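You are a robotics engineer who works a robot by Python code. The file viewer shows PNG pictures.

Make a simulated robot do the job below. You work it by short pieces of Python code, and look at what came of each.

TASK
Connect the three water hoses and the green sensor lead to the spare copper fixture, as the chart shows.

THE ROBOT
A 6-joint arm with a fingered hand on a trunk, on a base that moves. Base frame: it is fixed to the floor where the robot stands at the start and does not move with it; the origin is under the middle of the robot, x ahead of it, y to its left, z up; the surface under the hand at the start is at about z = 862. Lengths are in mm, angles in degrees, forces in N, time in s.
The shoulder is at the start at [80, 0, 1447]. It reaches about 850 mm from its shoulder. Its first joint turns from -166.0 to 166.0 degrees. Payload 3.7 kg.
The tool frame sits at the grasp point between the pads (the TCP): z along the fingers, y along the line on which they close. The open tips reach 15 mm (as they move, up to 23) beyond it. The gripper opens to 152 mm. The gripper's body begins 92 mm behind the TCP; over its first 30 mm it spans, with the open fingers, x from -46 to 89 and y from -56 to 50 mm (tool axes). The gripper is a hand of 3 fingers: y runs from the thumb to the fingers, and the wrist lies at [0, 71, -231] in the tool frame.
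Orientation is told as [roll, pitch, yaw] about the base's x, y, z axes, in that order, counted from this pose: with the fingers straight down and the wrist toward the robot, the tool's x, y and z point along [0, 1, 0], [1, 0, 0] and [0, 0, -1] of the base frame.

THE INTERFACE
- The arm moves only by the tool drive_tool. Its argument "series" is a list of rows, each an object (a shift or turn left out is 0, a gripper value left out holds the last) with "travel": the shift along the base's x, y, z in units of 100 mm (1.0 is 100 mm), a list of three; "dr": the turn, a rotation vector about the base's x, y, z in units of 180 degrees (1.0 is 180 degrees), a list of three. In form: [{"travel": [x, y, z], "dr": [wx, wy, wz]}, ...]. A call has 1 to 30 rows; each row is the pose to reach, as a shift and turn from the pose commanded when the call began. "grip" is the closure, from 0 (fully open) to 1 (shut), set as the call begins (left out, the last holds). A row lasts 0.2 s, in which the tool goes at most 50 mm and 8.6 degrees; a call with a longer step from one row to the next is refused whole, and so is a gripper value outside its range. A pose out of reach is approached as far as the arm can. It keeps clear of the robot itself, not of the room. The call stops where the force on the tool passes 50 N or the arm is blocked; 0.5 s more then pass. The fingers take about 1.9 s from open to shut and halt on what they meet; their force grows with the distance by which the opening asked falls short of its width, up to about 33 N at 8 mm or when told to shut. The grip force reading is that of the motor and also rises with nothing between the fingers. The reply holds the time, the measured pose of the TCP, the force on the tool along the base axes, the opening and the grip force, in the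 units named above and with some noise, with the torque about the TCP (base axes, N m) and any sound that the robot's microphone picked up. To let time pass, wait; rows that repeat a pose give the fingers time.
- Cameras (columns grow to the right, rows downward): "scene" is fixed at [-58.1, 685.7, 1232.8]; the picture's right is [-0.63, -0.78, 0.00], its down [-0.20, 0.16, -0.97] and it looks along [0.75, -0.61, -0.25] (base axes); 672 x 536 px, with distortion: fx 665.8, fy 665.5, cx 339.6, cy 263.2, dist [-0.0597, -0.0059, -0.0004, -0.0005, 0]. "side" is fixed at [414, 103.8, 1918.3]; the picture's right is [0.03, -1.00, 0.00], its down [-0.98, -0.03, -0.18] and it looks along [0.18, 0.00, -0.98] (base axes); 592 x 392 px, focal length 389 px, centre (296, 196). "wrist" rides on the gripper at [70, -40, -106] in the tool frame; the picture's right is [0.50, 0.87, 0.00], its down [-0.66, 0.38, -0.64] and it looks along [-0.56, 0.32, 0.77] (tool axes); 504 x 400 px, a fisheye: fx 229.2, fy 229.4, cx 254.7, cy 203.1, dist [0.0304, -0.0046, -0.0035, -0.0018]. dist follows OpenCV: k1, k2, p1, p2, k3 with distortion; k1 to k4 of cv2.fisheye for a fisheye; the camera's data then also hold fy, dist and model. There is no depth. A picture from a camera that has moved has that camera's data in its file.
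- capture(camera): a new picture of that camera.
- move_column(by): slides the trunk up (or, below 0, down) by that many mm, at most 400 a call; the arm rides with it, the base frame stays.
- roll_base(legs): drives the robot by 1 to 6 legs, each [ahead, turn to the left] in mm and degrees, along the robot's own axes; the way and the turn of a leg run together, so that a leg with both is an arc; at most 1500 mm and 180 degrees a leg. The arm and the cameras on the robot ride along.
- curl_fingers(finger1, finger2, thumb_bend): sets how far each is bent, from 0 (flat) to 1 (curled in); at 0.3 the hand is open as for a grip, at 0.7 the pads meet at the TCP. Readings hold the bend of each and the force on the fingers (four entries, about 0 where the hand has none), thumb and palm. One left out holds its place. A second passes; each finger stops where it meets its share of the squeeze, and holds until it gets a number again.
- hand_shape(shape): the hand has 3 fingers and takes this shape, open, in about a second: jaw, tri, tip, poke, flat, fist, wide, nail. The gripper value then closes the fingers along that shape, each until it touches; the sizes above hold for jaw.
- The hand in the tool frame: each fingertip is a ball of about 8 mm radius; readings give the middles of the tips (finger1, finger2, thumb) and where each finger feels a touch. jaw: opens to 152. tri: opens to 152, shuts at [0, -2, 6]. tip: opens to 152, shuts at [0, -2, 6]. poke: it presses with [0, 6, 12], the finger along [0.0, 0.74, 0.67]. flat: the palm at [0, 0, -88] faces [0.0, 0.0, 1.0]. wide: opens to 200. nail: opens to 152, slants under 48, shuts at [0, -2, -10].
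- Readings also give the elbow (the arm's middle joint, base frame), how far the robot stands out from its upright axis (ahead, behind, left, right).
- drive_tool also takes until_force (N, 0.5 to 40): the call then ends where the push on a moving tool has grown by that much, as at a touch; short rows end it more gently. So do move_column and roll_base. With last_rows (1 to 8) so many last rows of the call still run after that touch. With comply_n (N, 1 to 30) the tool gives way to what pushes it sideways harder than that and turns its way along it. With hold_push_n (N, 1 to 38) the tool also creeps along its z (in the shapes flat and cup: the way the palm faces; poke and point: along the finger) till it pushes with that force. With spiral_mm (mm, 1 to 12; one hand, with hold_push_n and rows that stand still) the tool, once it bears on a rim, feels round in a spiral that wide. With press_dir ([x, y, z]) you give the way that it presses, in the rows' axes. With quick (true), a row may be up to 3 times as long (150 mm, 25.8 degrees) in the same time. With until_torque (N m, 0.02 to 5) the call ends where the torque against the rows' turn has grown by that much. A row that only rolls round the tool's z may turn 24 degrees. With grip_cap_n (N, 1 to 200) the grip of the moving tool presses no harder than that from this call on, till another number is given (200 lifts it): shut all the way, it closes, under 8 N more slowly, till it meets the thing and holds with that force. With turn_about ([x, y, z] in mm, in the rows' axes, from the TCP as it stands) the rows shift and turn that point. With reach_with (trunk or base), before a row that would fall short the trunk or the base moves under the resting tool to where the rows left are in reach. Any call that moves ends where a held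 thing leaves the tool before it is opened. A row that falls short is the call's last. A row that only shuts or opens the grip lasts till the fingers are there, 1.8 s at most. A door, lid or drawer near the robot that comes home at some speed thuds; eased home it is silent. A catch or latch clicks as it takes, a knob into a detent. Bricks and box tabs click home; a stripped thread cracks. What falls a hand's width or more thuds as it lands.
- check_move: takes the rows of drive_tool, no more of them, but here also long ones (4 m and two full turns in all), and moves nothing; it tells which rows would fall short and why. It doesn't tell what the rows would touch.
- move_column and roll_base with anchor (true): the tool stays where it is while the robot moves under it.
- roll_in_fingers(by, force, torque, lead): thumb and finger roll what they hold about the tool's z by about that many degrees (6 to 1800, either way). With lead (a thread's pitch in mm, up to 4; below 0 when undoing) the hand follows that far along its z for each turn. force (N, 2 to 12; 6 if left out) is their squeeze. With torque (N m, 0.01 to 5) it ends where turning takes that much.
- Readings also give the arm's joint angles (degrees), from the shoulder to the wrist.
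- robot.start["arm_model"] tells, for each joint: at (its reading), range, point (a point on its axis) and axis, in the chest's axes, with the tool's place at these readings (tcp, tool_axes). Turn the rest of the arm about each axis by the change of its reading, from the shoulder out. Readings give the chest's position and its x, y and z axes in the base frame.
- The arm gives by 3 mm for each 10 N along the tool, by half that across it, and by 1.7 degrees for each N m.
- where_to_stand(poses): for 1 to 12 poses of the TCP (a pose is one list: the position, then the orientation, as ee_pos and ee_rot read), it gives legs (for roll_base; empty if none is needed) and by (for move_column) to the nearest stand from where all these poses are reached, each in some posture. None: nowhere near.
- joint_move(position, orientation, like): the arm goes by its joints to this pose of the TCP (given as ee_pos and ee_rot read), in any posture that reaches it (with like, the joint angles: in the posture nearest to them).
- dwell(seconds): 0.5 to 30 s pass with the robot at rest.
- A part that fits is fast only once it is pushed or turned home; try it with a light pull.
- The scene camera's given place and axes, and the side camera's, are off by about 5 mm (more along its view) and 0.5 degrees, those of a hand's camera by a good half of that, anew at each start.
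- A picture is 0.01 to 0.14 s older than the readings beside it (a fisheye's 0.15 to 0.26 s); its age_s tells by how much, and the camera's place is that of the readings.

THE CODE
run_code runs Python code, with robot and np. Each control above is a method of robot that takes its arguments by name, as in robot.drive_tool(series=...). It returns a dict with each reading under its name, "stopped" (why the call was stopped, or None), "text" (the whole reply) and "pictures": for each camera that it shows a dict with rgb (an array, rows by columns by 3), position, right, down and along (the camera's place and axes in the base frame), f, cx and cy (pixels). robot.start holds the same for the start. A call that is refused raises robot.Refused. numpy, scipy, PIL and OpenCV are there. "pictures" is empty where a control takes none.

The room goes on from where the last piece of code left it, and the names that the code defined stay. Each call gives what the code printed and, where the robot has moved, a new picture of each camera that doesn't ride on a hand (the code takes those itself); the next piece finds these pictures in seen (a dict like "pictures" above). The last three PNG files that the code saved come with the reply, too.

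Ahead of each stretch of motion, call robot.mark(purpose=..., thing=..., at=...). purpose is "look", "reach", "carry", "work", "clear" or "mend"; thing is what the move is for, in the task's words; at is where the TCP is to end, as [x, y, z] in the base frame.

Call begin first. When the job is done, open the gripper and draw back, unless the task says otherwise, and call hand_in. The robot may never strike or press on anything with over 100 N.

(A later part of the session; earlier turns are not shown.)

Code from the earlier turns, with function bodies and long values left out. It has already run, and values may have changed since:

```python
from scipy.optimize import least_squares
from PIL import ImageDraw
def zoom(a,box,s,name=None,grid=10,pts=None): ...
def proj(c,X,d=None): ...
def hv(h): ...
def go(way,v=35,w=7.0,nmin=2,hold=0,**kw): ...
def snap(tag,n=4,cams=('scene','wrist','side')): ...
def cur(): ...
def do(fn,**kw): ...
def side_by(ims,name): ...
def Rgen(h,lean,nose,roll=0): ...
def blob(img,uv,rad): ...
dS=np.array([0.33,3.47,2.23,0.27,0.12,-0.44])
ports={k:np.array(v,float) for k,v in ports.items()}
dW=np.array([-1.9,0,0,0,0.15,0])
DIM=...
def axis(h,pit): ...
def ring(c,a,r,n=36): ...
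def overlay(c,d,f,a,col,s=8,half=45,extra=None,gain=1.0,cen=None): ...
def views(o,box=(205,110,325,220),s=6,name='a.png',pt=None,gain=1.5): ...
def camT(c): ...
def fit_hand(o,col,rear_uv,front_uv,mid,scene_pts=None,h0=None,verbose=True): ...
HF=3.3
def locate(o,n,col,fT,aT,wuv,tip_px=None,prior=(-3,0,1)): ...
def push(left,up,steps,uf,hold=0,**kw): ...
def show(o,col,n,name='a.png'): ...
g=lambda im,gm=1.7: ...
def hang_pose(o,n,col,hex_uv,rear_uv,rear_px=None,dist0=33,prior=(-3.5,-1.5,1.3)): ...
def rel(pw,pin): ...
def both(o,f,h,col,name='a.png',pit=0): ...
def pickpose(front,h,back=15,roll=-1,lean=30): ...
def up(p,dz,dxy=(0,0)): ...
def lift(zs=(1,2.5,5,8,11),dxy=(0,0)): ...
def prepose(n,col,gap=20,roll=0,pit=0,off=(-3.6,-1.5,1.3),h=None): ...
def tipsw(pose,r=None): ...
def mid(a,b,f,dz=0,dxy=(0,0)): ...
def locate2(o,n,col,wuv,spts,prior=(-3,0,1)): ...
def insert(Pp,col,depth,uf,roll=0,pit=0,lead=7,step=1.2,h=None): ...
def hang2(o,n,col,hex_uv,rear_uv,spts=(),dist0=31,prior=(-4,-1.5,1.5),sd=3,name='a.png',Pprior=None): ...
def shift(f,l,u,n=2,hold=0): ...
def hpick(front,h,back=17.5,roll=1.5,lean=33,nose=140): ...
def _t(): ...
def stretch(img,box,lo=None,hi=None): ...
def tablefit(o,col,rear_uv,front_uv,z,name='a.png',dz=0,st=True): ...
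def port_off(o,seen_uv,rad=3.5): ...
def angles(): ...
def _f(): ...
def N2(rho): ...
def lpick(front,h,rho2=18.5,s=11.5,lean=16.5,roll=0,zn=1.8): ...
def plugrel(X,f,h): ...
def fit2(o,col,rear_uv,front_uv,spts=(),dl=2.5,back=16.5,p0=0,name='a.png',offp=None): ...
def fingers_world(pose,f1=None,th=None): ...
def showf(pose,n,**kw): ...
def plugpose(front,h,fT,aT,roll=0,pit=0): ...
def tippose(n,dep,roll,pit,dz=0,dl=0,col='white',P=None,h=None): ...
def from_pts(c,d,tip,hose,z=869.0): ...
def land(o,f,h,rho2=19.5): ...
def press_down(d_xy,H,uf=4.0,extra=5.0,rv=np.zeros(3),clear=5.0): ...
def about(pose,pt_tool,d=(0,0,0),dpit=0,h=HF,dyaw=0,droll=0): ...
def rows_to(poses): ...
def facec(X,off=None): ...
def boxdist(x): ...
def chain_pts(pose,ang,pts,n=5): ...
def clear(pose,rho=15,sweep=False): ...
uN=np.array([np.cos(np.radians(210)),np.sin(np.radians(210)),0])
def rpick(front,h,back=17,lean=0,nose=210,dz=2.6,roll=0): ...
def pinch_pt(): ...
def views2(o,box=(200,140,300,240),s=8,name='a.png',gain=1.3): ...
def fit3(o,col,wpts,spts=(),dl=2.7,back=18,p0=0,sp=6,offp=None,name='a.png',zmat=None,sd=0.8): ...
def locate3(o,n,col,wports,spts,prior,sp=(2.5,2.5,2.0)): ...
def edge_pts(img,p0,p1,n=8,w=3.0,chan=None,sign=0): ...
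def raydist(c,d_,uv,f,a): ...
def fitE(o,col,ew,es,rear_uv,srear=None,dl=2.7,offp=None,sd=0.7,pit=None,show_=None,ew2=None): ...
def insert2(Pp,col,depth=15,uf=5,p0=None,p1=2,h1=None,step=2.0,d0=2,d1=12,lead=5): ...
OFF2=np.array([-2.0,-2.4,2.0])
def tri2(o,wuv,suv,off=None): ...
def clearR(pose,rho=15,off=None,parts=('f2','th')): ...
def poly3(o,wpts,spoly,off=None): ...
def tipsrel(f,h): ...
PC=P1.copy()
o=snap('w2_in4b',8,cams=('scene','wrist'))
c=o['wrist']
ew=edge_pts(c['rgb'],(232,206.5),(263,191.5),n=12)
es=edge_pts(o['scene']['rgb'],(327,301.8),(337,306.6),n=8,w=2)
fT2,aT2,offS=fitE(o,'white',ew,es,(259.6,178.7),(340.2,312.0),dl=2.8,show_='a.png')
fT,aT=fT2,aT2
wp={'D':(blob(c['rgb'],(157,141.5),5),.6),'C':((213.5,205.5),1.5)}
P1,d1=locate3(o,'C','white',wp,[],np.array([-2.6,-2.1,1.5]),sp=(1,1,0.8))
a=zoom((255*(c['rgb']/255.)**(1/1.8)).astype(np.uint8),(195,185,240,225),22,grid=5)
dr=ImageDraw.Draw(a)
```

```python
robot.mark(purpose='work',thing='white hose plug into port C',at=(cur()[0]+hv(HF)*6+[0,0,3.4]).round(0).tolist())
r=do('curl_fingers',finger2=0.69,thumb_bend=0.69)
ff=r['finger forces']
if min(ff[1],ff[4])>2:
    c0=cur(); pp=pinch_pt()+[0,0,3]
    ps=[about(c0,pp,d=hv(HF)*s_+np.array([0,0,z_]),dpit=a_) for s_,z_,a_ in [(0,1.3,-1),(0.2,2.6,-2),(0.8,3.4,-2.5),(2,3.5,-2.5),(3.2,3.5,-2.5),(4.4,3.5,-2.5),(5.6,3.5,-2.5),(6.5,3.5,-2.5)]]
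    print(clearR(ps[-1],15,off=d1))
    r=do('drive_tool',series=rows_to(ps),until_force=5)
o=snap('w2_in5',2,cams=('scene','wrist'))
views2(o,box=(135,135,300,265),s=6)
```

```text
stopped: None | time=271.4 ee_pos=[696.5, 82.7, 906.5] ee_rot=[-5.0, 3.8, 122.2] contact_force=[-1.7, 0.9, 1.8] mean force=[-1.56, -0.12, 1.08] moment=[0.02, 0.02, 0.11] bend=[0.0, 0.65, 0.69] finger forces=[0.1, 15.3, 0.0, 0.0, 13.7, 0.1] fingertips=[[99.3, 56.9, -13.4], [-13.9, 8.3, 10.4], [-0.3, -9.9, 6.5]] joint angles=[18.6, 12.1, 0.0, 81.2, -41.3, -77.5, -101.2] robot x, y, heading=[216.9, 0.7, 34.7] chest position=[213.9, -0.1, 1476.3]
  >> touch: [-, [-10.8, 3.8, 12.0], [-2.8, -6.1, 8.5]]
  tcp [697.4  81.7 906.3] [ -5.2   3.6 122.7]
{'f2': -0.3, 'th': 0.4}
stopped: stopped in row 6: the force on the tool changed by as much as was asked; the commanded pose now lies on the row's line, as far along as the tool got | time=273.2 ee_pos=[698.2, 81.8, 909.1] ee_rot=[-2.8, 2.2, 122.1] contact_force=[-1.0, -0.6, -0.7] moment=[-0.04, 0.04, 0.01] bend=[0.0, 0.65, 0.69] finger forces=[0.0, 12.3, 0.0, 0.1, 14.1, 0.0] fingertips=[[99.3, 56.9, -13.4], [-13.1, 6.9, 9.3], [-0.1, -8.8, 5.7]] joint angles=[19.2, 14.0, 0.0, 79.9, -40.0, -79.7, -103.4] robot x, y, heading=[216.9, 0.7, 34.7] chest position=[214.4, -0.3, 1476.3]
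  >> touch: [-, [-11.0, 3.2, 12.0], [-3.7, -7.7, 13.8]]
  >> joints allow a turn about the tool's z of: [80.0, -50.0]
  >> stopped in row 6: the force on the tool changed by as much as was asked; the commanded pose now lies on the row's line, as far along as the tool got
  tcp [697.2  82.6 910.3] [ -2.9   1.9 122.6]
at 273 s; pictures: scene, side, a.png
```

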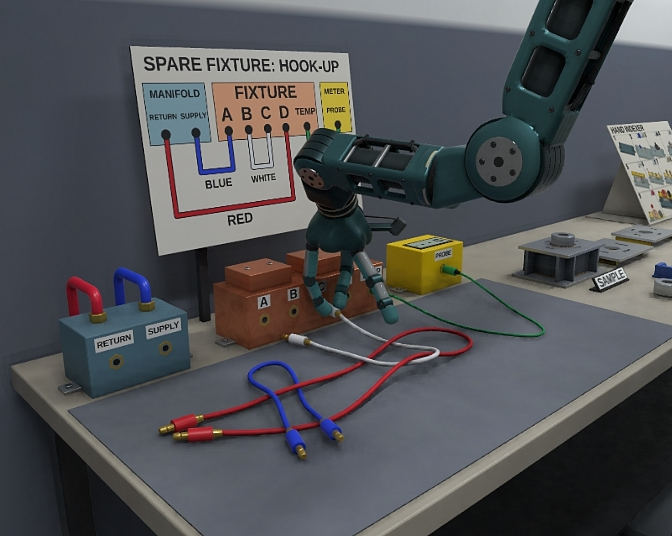

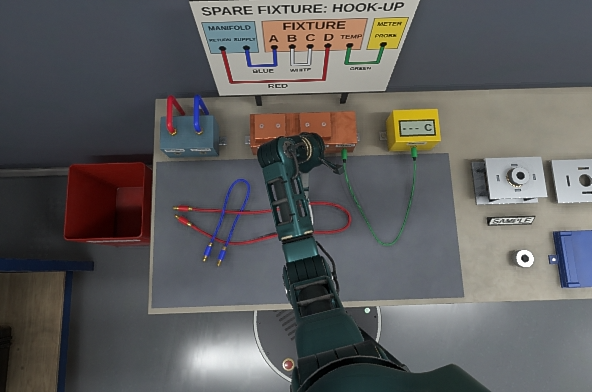

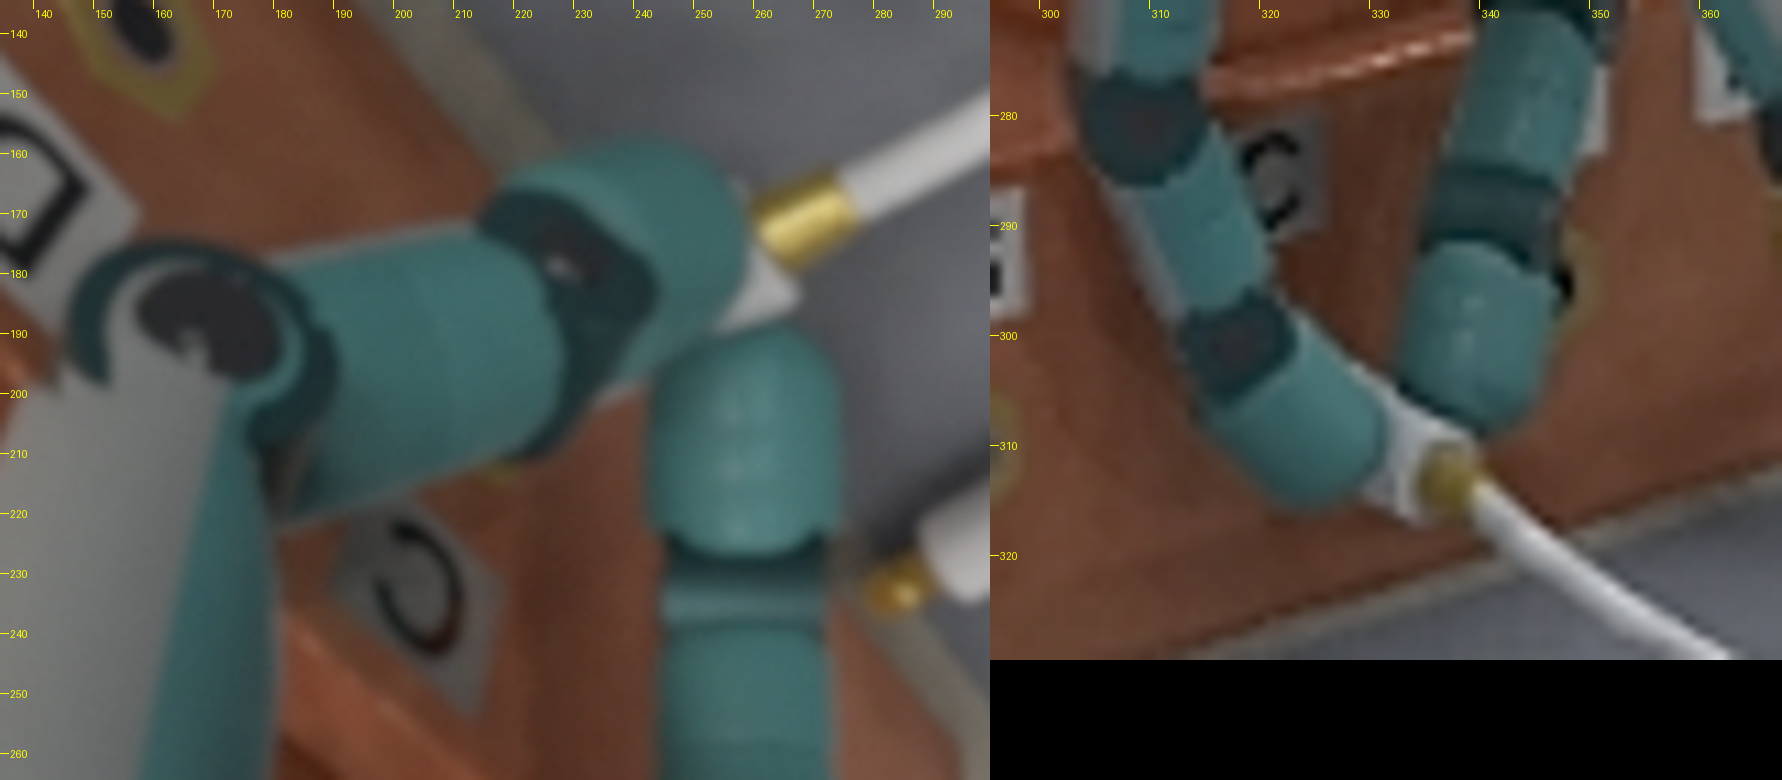

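```python
robot.mark(purpose='mend',thing='white hose plug in port C',at=cur()[0].round(0).tolist())
r=do('curl_fingers',finger2=0.635,thumb_bend=0.635)
o=snap('w2_rel5',4,cams=('scene','wrist'))
views2(o,box=(135,135,300,265),s=6)
```

```text
stopped: None | time=274.2 ee_pos=[698.4, 83.8, 909.9] ee_rot=[-3.0, 2.2, 122.0] contact_force=[-0.2, 0.0, 0.1] mean force=[-0.55, 0.1, -0.09] moment=[0.01, 0.04, 0.02] bend=[0.0, 0.63, 0.62] finger forces=[0.0, 0.0, 0.0, 0.1, 0.0, 0.1] fingertips=[[99.3, 56.9, -13.4], [-19.3, 11.2, 7.4], [-0.2, -22.0, 5.5]] joint angles=[19.1, 14.0, 0.0, 80.0, -40.0, -79.8, -103.4] robot x, y, heading=[216.9, 0.7, 34.7] chest position=[214.4, -0.2, 1476.3]
  tcp [697.7  82.9 911.2] [ -3.1   1.8 122.6]
at 274 s; pictures: scene, side, a.png
```

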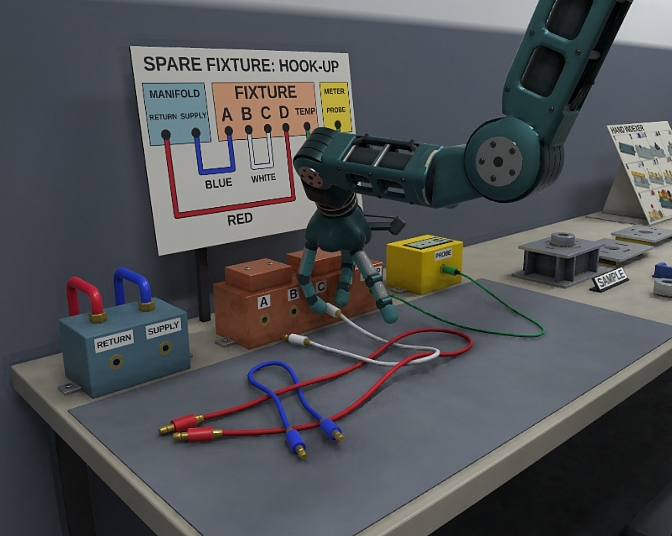

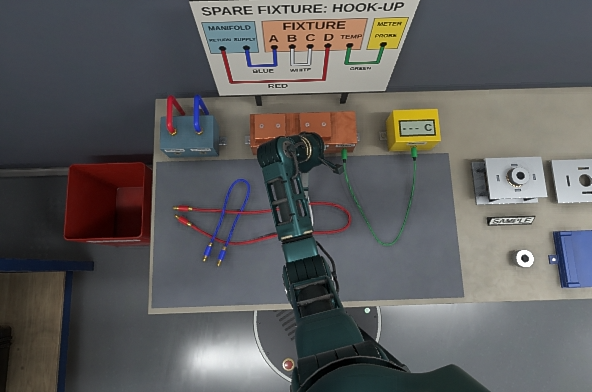

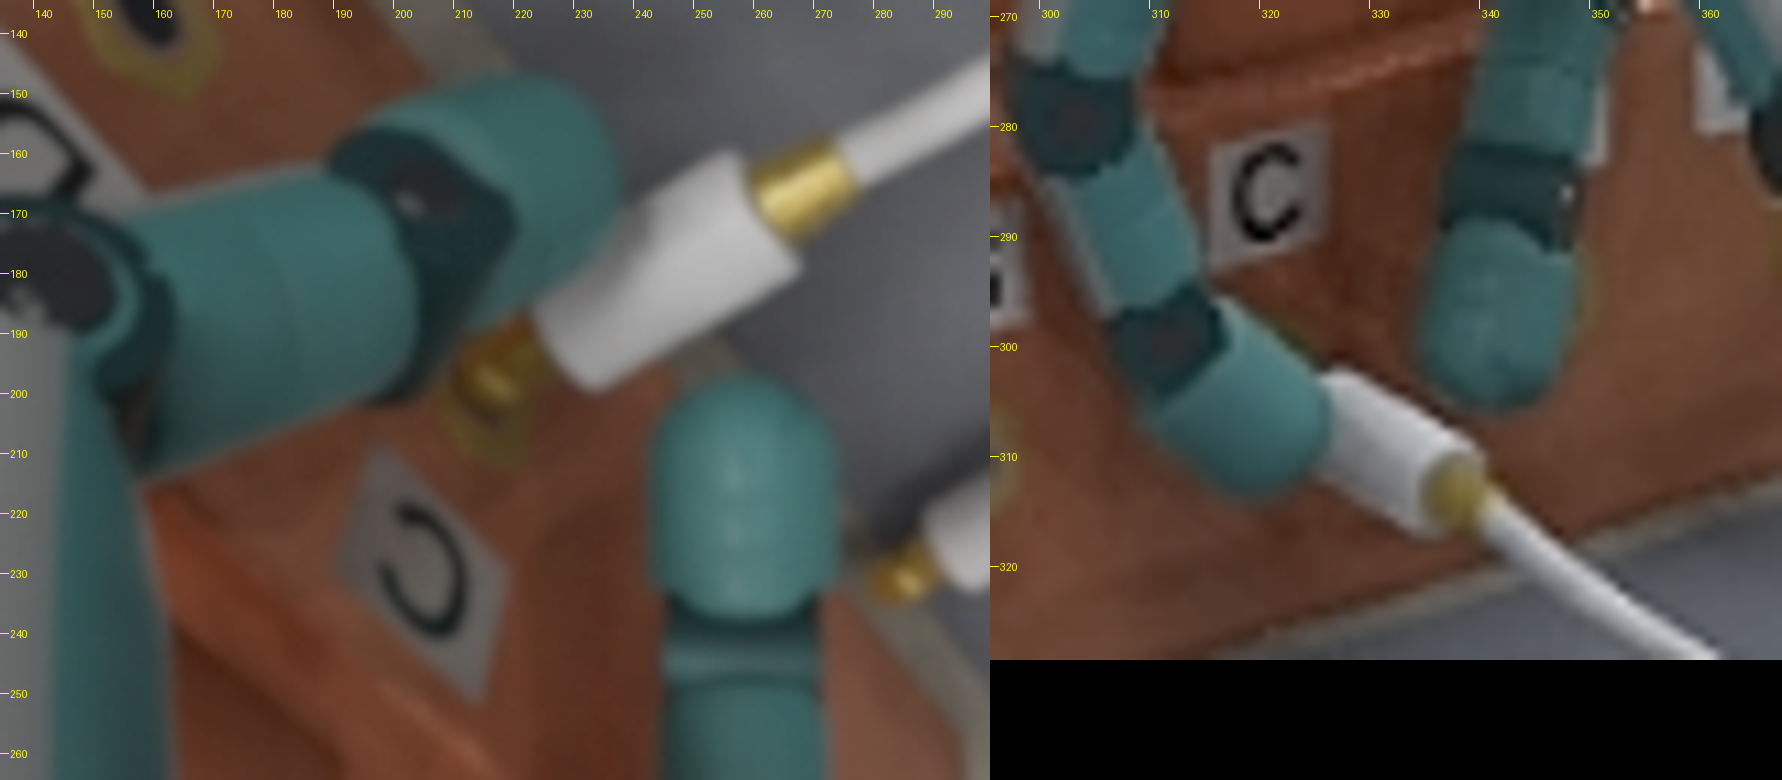

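```python
o=snap('w2_hang5',8,cams=('scene','wrist')); c=o['wrist']
def hangE(o,n,col,ews,ess,rear_uv,front_uv=None,wports={},srear=None,prior=None,sp=(1.2,1.2,1.0),name='a.png',dep0=6):
    D=DIM[col]; c=o['wrist']; prior=OFF2 if prior is None else np.array(prior,float)
    def geo(q):
        d_=q[:3]; a=axis(q[3],q[4]); M=ports[n]+d_+hv(HF+90)*q[6]+[0,0,q[7]]; return d_,a,M-a*(D['n']-q[5])
    def res(q):
        d_,a,f=geo(q); off=-d_+q[8:11]
        R=[(d_-prior)/np.array(sp),[(q[5]-dep0)/5],q[6:8]/.6,q[8:11]/1.5,[q[11]/.4],(proj(c,f-a*D['L'],dW)[0]-np.array(rear_uv))/.6]
        if front_uv is not None: R.append((proj(c,f,dW)[0]-np.array(front_uv))/.8)
        for k,(uv,sg) in wports.items(): R.append((proj(c,ports[k]+d_,dW)[0]-np.array(uv))/sg)
        for e in ews: R.append([(raydist(c,dW,u,f,a)-D['r']-q[11])/.25 for u in e])
        for e in ess: R.append([(raydist(o['scene'],dS,u,f+off,a)-D['r'])/.5 for u in e])
        if srear is not None: R.append((proj(o['scene'],f-a*36+off,dS)[0]-np.array(srear))/.7)
        return np.concatenate(R)
    s=least_squares(res,np.r_[prior,HF,8,dep0,0,0,0,0,0,0]); q=s.x; d_,a,f=geo(q); off=-d_+q[8:11]
    print('offset',d_.round(1),'head %.1f pitch %.1f depth %.1f'%tuple(q[3:6]),'mouth',q[6:8].round(1),'scene bias',q[8:11].round(1),'dr %.1f rms %.2f'%(q[11],np.std(s.fun)),'front',f.round(1))
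    ex=[(f-a*36,5,'cyan'),(ports[n]+d_,9.7,'lime')]
    side_by([overlay(c,dW,f,a,col,s=8,half=50,extra=ex,gain=1.3),overlay(o['scene'],dS,f+off,a,col,s=13,half=30,gain=1.3,extra=[(e[0]+off,e[1],e[2]) for e in ex])],name)
    return f,a,d_,q[5]
ews=[edge_pts(c['rgb'],(237,198),(265,181),n=10),edge_pts(c['rgb'],(241,168),(253,161),n=5)]
ess=[edge_pts(o['scene']['rgb'],(329,302.8),(337,307.6),n=7,w=2),edge_pts(o['scene']['rgb'],(326,312.3),(333,316.5),n=6,w=2)]
fH,aH,d1,dep=hangE(o,'C','white',ews,ess,(262.3,169.2),(228.8,190.5),{'D':(blob(c['rgb'],(159,136.5),5),.6),'C':((214.8,198.8),1.2)},(340.0,314.3),prior=(-2.3,-1.8,1.8))
```

```text
offset [-2.3 -1.3  2.1] head 4.2 pitch 10.0 depth 4.0 mouth [-0.  -0.1] scene bias [1.3 1.6 0.3] dr -0.0 rms 0.38 front [721.3  82.3 898.7]
at 274 s; pictures: a.png
```

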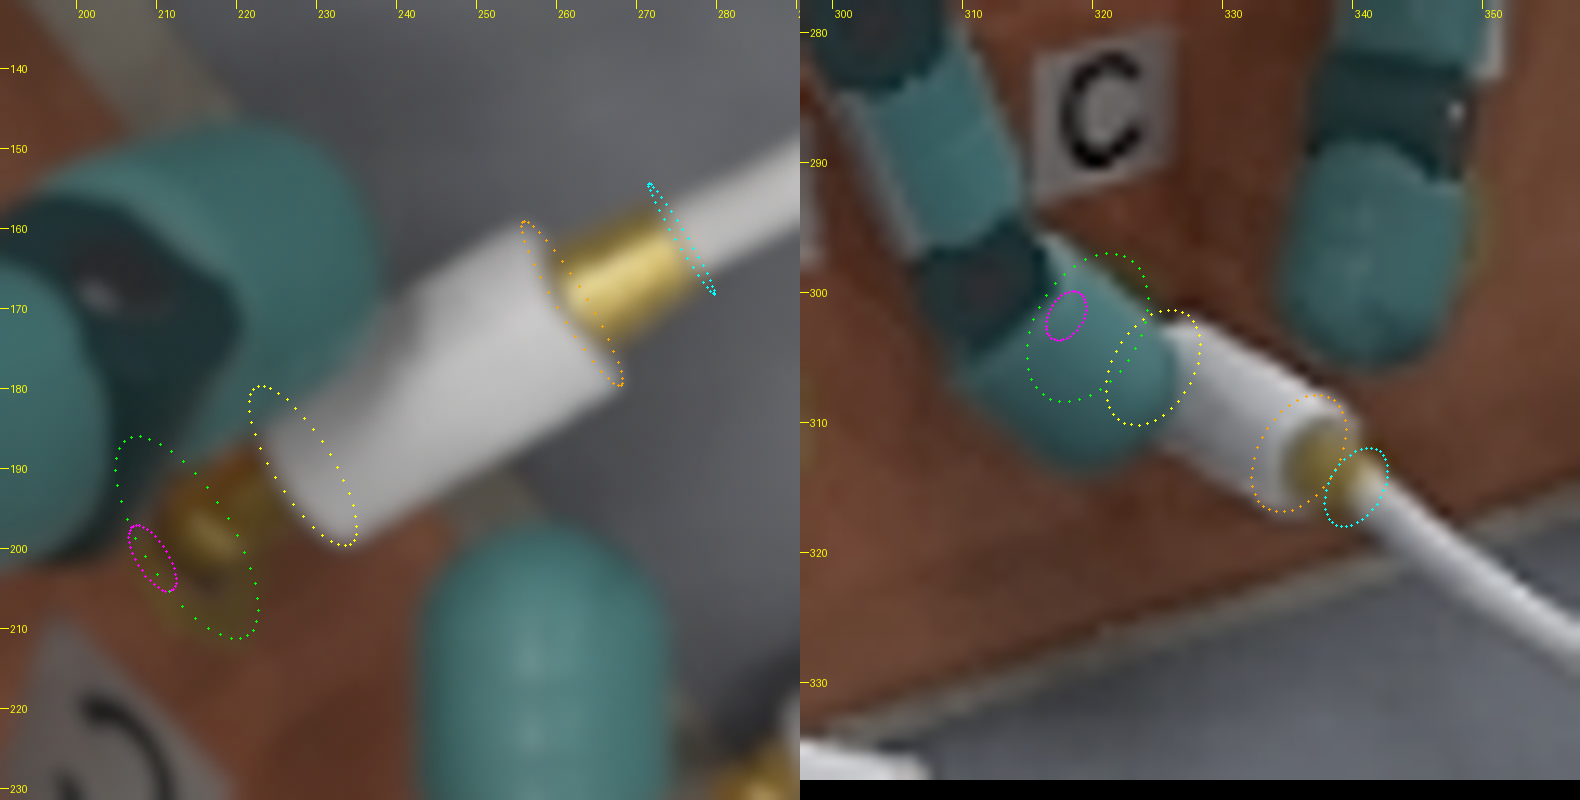

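```python
PINT=uN*6.5+np.array([0,0,6.3])
def tailpose(f,a,g_=6.5,dz=-1.0,lean=6,h=None):
    h=np.degrees(np.arctan2(a[1],a[0])) if h is None else h
    R=Rgen(h,lean,210,0); return (f-a*(26+g_)+[0,0,dz]-R@PINT,R)
tipsrel(fH,4.2)
tg=tailpose(fH,aH,h=3.8); tg=(tg[0]-0.3*hv(HF+90),tg[1]); print(tg[0],tg[0]-cur()[0])
robot.mark(purpose='reach',thing='white hose plug (its ferrule)',at=tg[0].round(0).tolist())
r=go([mid(cur(),tg,0.5,dxy=(-1,0)),tg],v=6,w=3)
o=snap('w2_tail0',6,cams=('scene','wrist'))
views2(o,box=(170,135,300,245),s=7); tipsrel(fH,4.2)
```

```text
f1 [582.8  77.2 917.4] [-138.5    5.1   18.7]
f2 [708.4 102.8 904.4] [-11.4  21.4   5.7]
th [710.1  64.5 906.4] [-12.5 -16.9   7.6]
[682.3  79.1 897.7] [-15.4  -3.8 -13.5]
stopped: None | time=275.4 ee_pos=[683.1, 78.6, 896.1] ee_rot=[-5.2, 3.6, 123.0] contact_force=[0.1, -0.5, -0.5] moment=[0.01, -0.02, -0.01] bend=[0.0, 0.63, 0.63] finger forces=[0.0, 0.0, 0.0, 0.1, 0.0, 0.0] fingertips=[[99.3, 56.9, -13.4], [-18.6, 11.4, 6.9], [-0.2, -21.1, 5.6]] joint angles=[18.9, 9.2, 0.0, 83.3, -40.9, -76.1, -101.4] robot x, y, heading=[216.8, 0.7, 34.7] chest position=[214.2, -0.3, 1476.3]
  >> joints allow a turn about the tool's z of: [80.0, -50.0]
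  tcp [681.3  78.3 896.4] [ -5.2   3.1 123.7]
f1 [566.4  70.3 897.6] [-155.4   -0.5   -1.1]
f2 [691.1  98.2 890.6] [-29.   18.1  -8.2]
th [693.7  60.9 892. ] [-29.1 -19.2  -6.8]
at 275 s; pictures: scene, side, a.png
```

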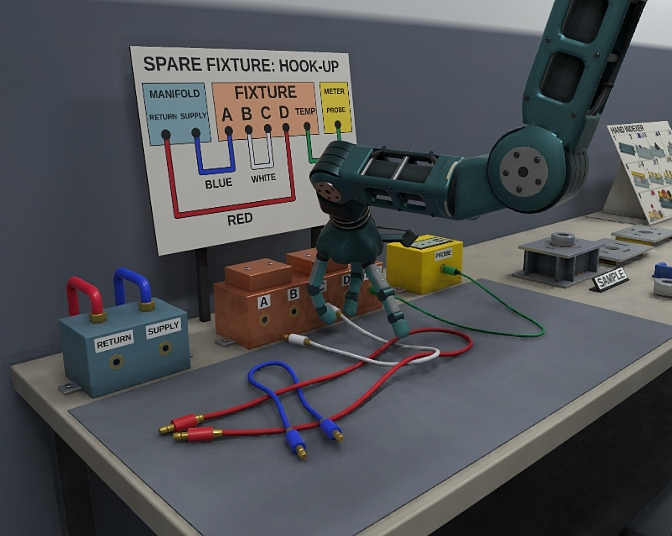

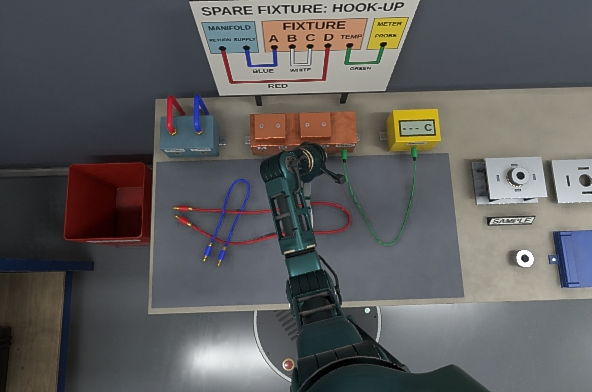

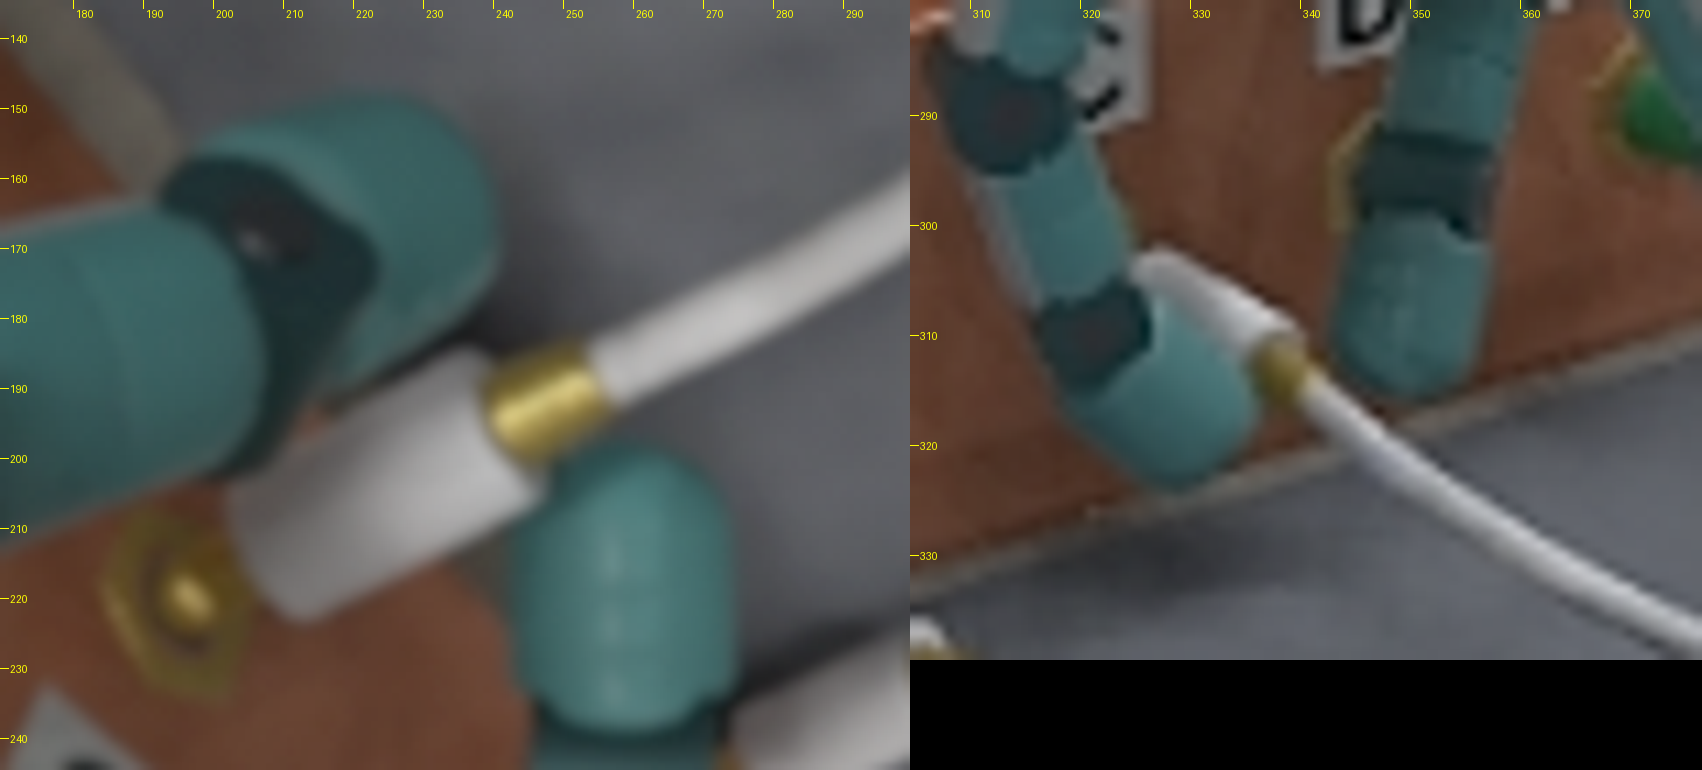

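```python
c=o['wrist']
ews=[edge_pts(c['rgb'],(216,222),(244,207),n=10),edge_pts(c['rgb'],(222,191.5),(233,185.7),n=5)]
ess=[edge_pts(o['scene']['rgb'],(329,302.8),(337,307.6),n=7,w=2)]
print(proj(c,ports['D']+d1,dW))
fH,aH,d1,dep=hangE(o,'C','white',ews,ess,(242,195.5),(208,213.3),{'D':(blob(c['rgb'],proj(c,ports['D']+d1,dW)[0],5),.6),'C':((195,220.3),.8)},(340.0,314.3),prior=d1)
P_,R_=cur(); print('pinch point rel. to the ferrule',plugrel(P_+R_@PINT,fH-aH*32.5,4.2))
```

```text
[[136.8 162.6]]
offset [-2.9 -1.3  1.1] head 4.3 pitch 10.6 depth 4.2 mouth [-0.2 -0.2] scene bias [1.4 1.4 0.5] dr 0.1 rms 0.46 front [721.   82.1 897.5]
pinch point rel. to the ferrule [-0.8 -0.8 -0.7]
at 275 s; pictures: a.png
```

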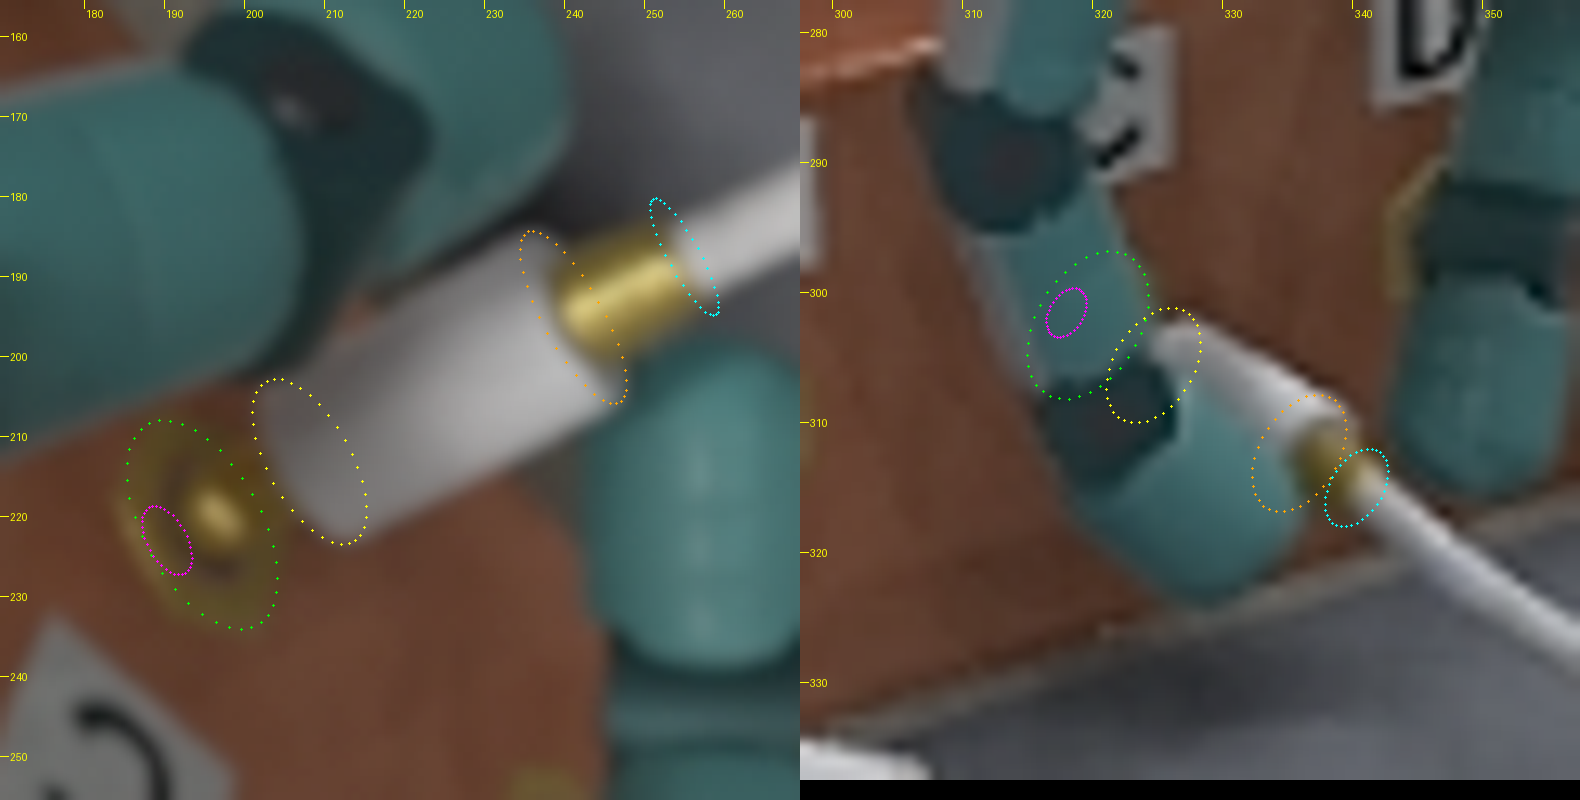

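```python
r=do('curl_fingers',finger2=0.68,thumb_bend=0.675)
o=snap('w2_tail1',4,cams=('scene','wrist'))
views2(o,box=(170,135,300,245),s=7); tipsrel(fH-aH*26,4.2)
```

```text
stopped: None | time=276.7 ee_pos=[683.4, 78.8, 896.0] ee_rot=[-5.1, 3.5, 122.9] contact_force=[-0.2, 0.0, 0.7] mean force=[-0.11, 0.27, 0.11] moment=[-0.04, 0.01, -0.01] bend=[0.0, 0.69, 0.67] finger forces=[0.0, 2.0, 0.0, 0.0, 1.6, 0.0] fingertips=[[99.3, 56.9, -13.4], [-9.9, 5.6, 5.5], [0.4, -13.9, 6.6]] joint angles=[18.9, 9.3, 0.0, 83.2, -40.9, -76.1, -101.4] robot x, y, heading=[216.9, 0.7, 34.7] chest position=[214.4, -0.1, 1476.3]
  >> touch: [-, [-8.1, -1.3, 4.7], [-4.2, -8.5, 4.0]]
  tcp [681.6  78.4 896.3] [ -5.2   3.1 123.6]
f1 [566.7  70.5 897.6] [-129.2   -0.2    4.9]
f2 [687.3  88.6 891.4] [-7.6  9.  -1.3]
th [689.7  66.7 890.4] [ -6.8 -13.   -2.3]
  touch [-5.8  2.2 -0.3]
  touch [-5.7 -6.   0.4]
at 277 s; pictures: scene, side, a.png
```

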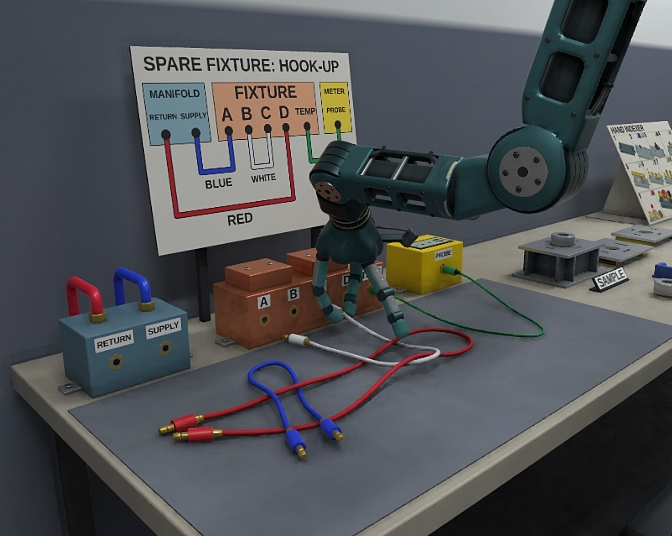

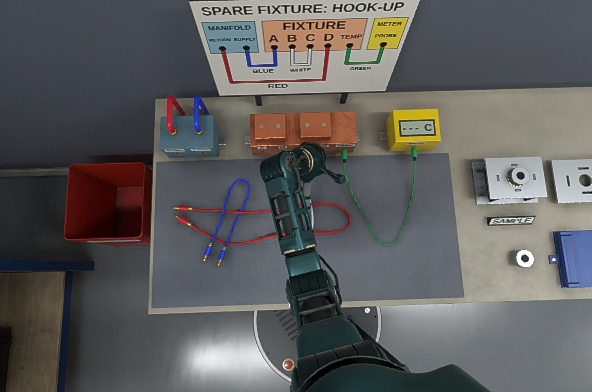

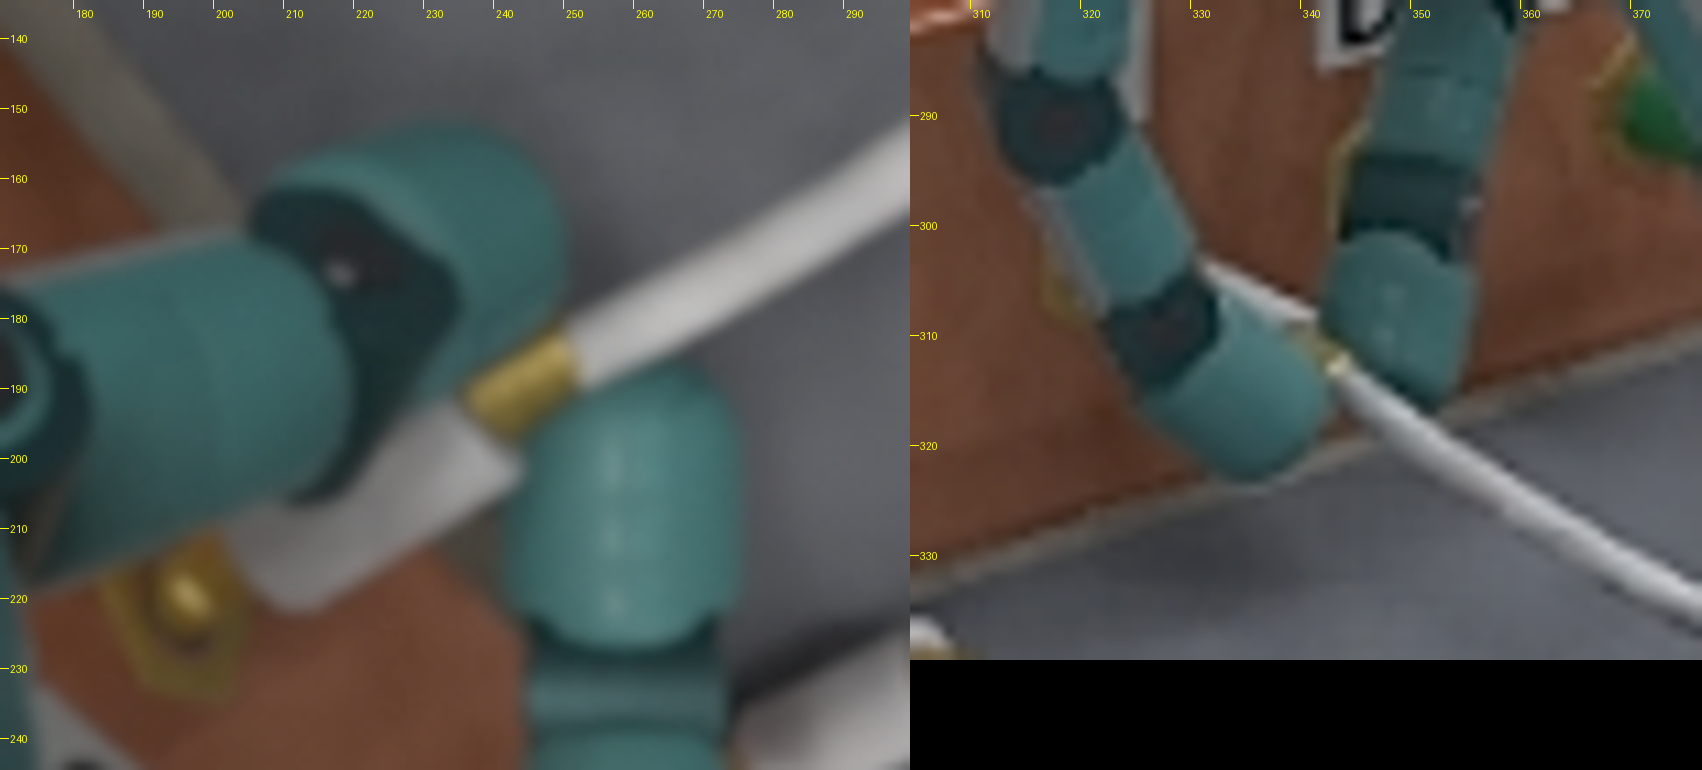

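```python
c0=cur(); pp=pinch_pt()
ps=[about(c0,pp,d=hv(HF)*s_+hv(HF+90)*l_+np.array([0,0,z_]),dpit=a_) for s_,l_,z_,a_ in [(0,1,2.5,-.5),(0,2,5.3,-1.2),(0.3,2.4,7.4,-1.8),(1.2,2.4,8.1,-2)]+[(s_,2.4,8.1,-2) for s_ in np.arange(2.7,12,1.5)]]
print(clearR(ps[-1],13,off=d1))
robot.mark(purpose='work',thing='white hose plug into port C',at=ps[-1][0].round(0).tolist())
r=do('drive_tool',series=rows_to(ps),until_force=4)
o=snap('w2_tail2',4,cams=('scene','wrist'))
views2(o,box=(170,135,300,245),s=7); tipsrel(ports['C']+d1,HF)
```

```text
{'f2': 9.8, 'th': 9.2}
stopped: stopped in row 8: the force on the tool changed by as much as was asked; the commanded pose now lies on the row's line, as far along as the tool got | time=278.8 ee_pos=[687.1, 82.7, 903.8] ee_rot=[-3.4, 2.6, 123.0] contact_force=[0.5, -0.4, 0.0] moment=[-0.01, 0.01, 0.0] bend=[0.0, 0.68, 0.65] finger forces=[0.0, 0.3, 0.0, 0.1, 0.0, 0.1] fingertips=[[99.3, 56.9, -13.4], [-9.7, 6.0, 7.5], [0.3, -22.7, 9.0]] joint angles=[18.8, 11.2, 0.0, 82.6, -40.1, -78.6, -103.5] robot x, y, heading=[216.9, 0.7, 34.7] chest position=[214.2, 0.1, 1476.3]
  >> touch: [-, [-8.7, -1.0, 9.3], -]
  >> joints allow a turn about the tool's z of: [70.0, -50.0]
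  >> stopped in row 8: the force on the tool changed by as much as was asked; the commanded pose now lies on the row's line, as far along as the tool got
  tcp [684.6  80.7 905. ] [ -3.5   2.3 123.7]
f1 [569.7  72.8 910.1] [-163.1   -1.    10.2]
f2 [689.8  91.  897.8] [-42.1  10.4  -2. ]
th [697.6  61.6 896.9] [-36.1 -19.4  -3. ]
  touch [-39.3   3.8  -3.6]
at 279 s; pictures: scene, side, a.png
```

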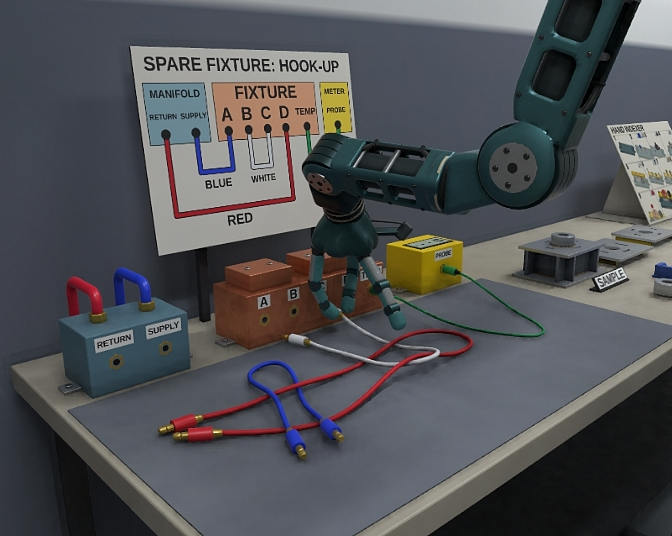

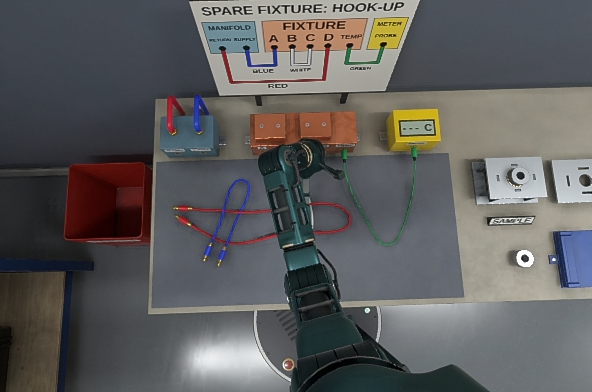

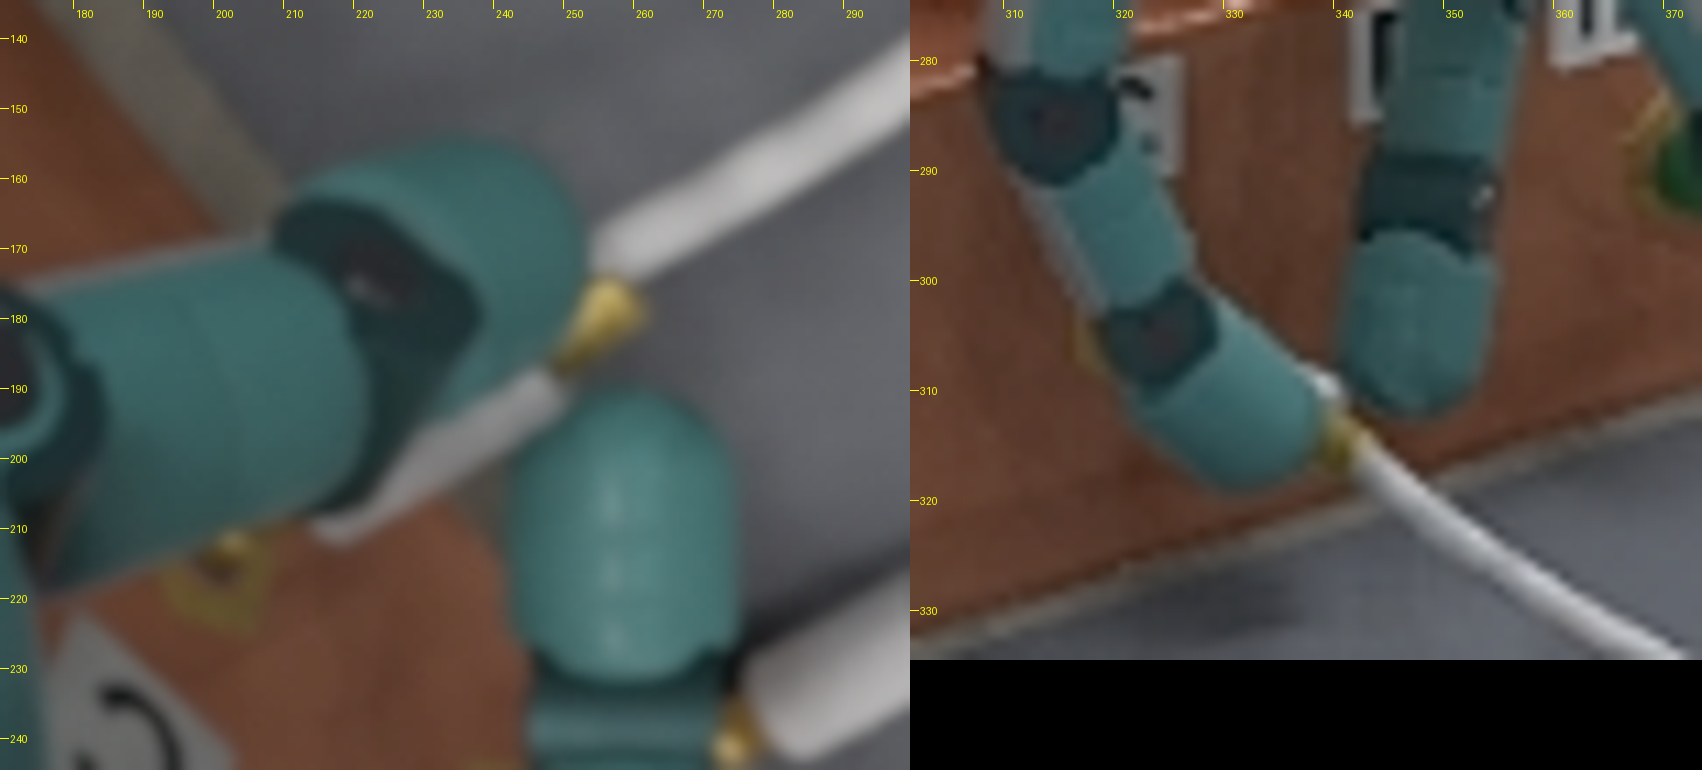

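```python
robot.mark(purpose='mend',thing='white hose plug in port C',at=cur()[0].round(0).tolist())
r=do('curl_fingers',finger2=0.635,thumb_bend=0.635)
o=snap('w2_rel6',6,cams=('scene','wrist'))
views2(o,box=(170,135,300,245),s=7); tipsrel(ports['C']+d1,HF)
```

```text
stopped: None | time=279.9 ee_pos=[686.4, 81.4, 906.0] ee_rot=[-3.4, 2.6, 123.0] contact_force=[0.1, 0.5, -0.1] mean force=[-0.17, 0.05, 0.02] moment=[0.01, 0.02, 0.01] bend=[0.0, 0.63, 0.63] finger forces=[0.0, 0.0, 0.1, 0.0, 0.0, 0.0] fingertips=[[99.3, 56.9, -13.4], [-17.7, 10.1, 6.6], [-0.6, -21.8, 6.1]] joint angles=[18.9, 11.3, 0.0, 82.7, -40.1, -78.8, -103.7] robot x, y, heading=[216.9, 0.7, 34.7] chest position=[214.4, -1.7, 1478.2]
  tcp [686.8  80.  905.8] [ -3.5   2.2 123.6]
f1 [572.   72.3 911. ] [-160.9   -1.6   11.1]
f2 [696.4  98.2 899.9] [-35.2  17.2   0. ]
th [699.8  62.2 900.6] [-33.8 -19.    0.8]
at 280 s; pictures: scene, side, a.png
```

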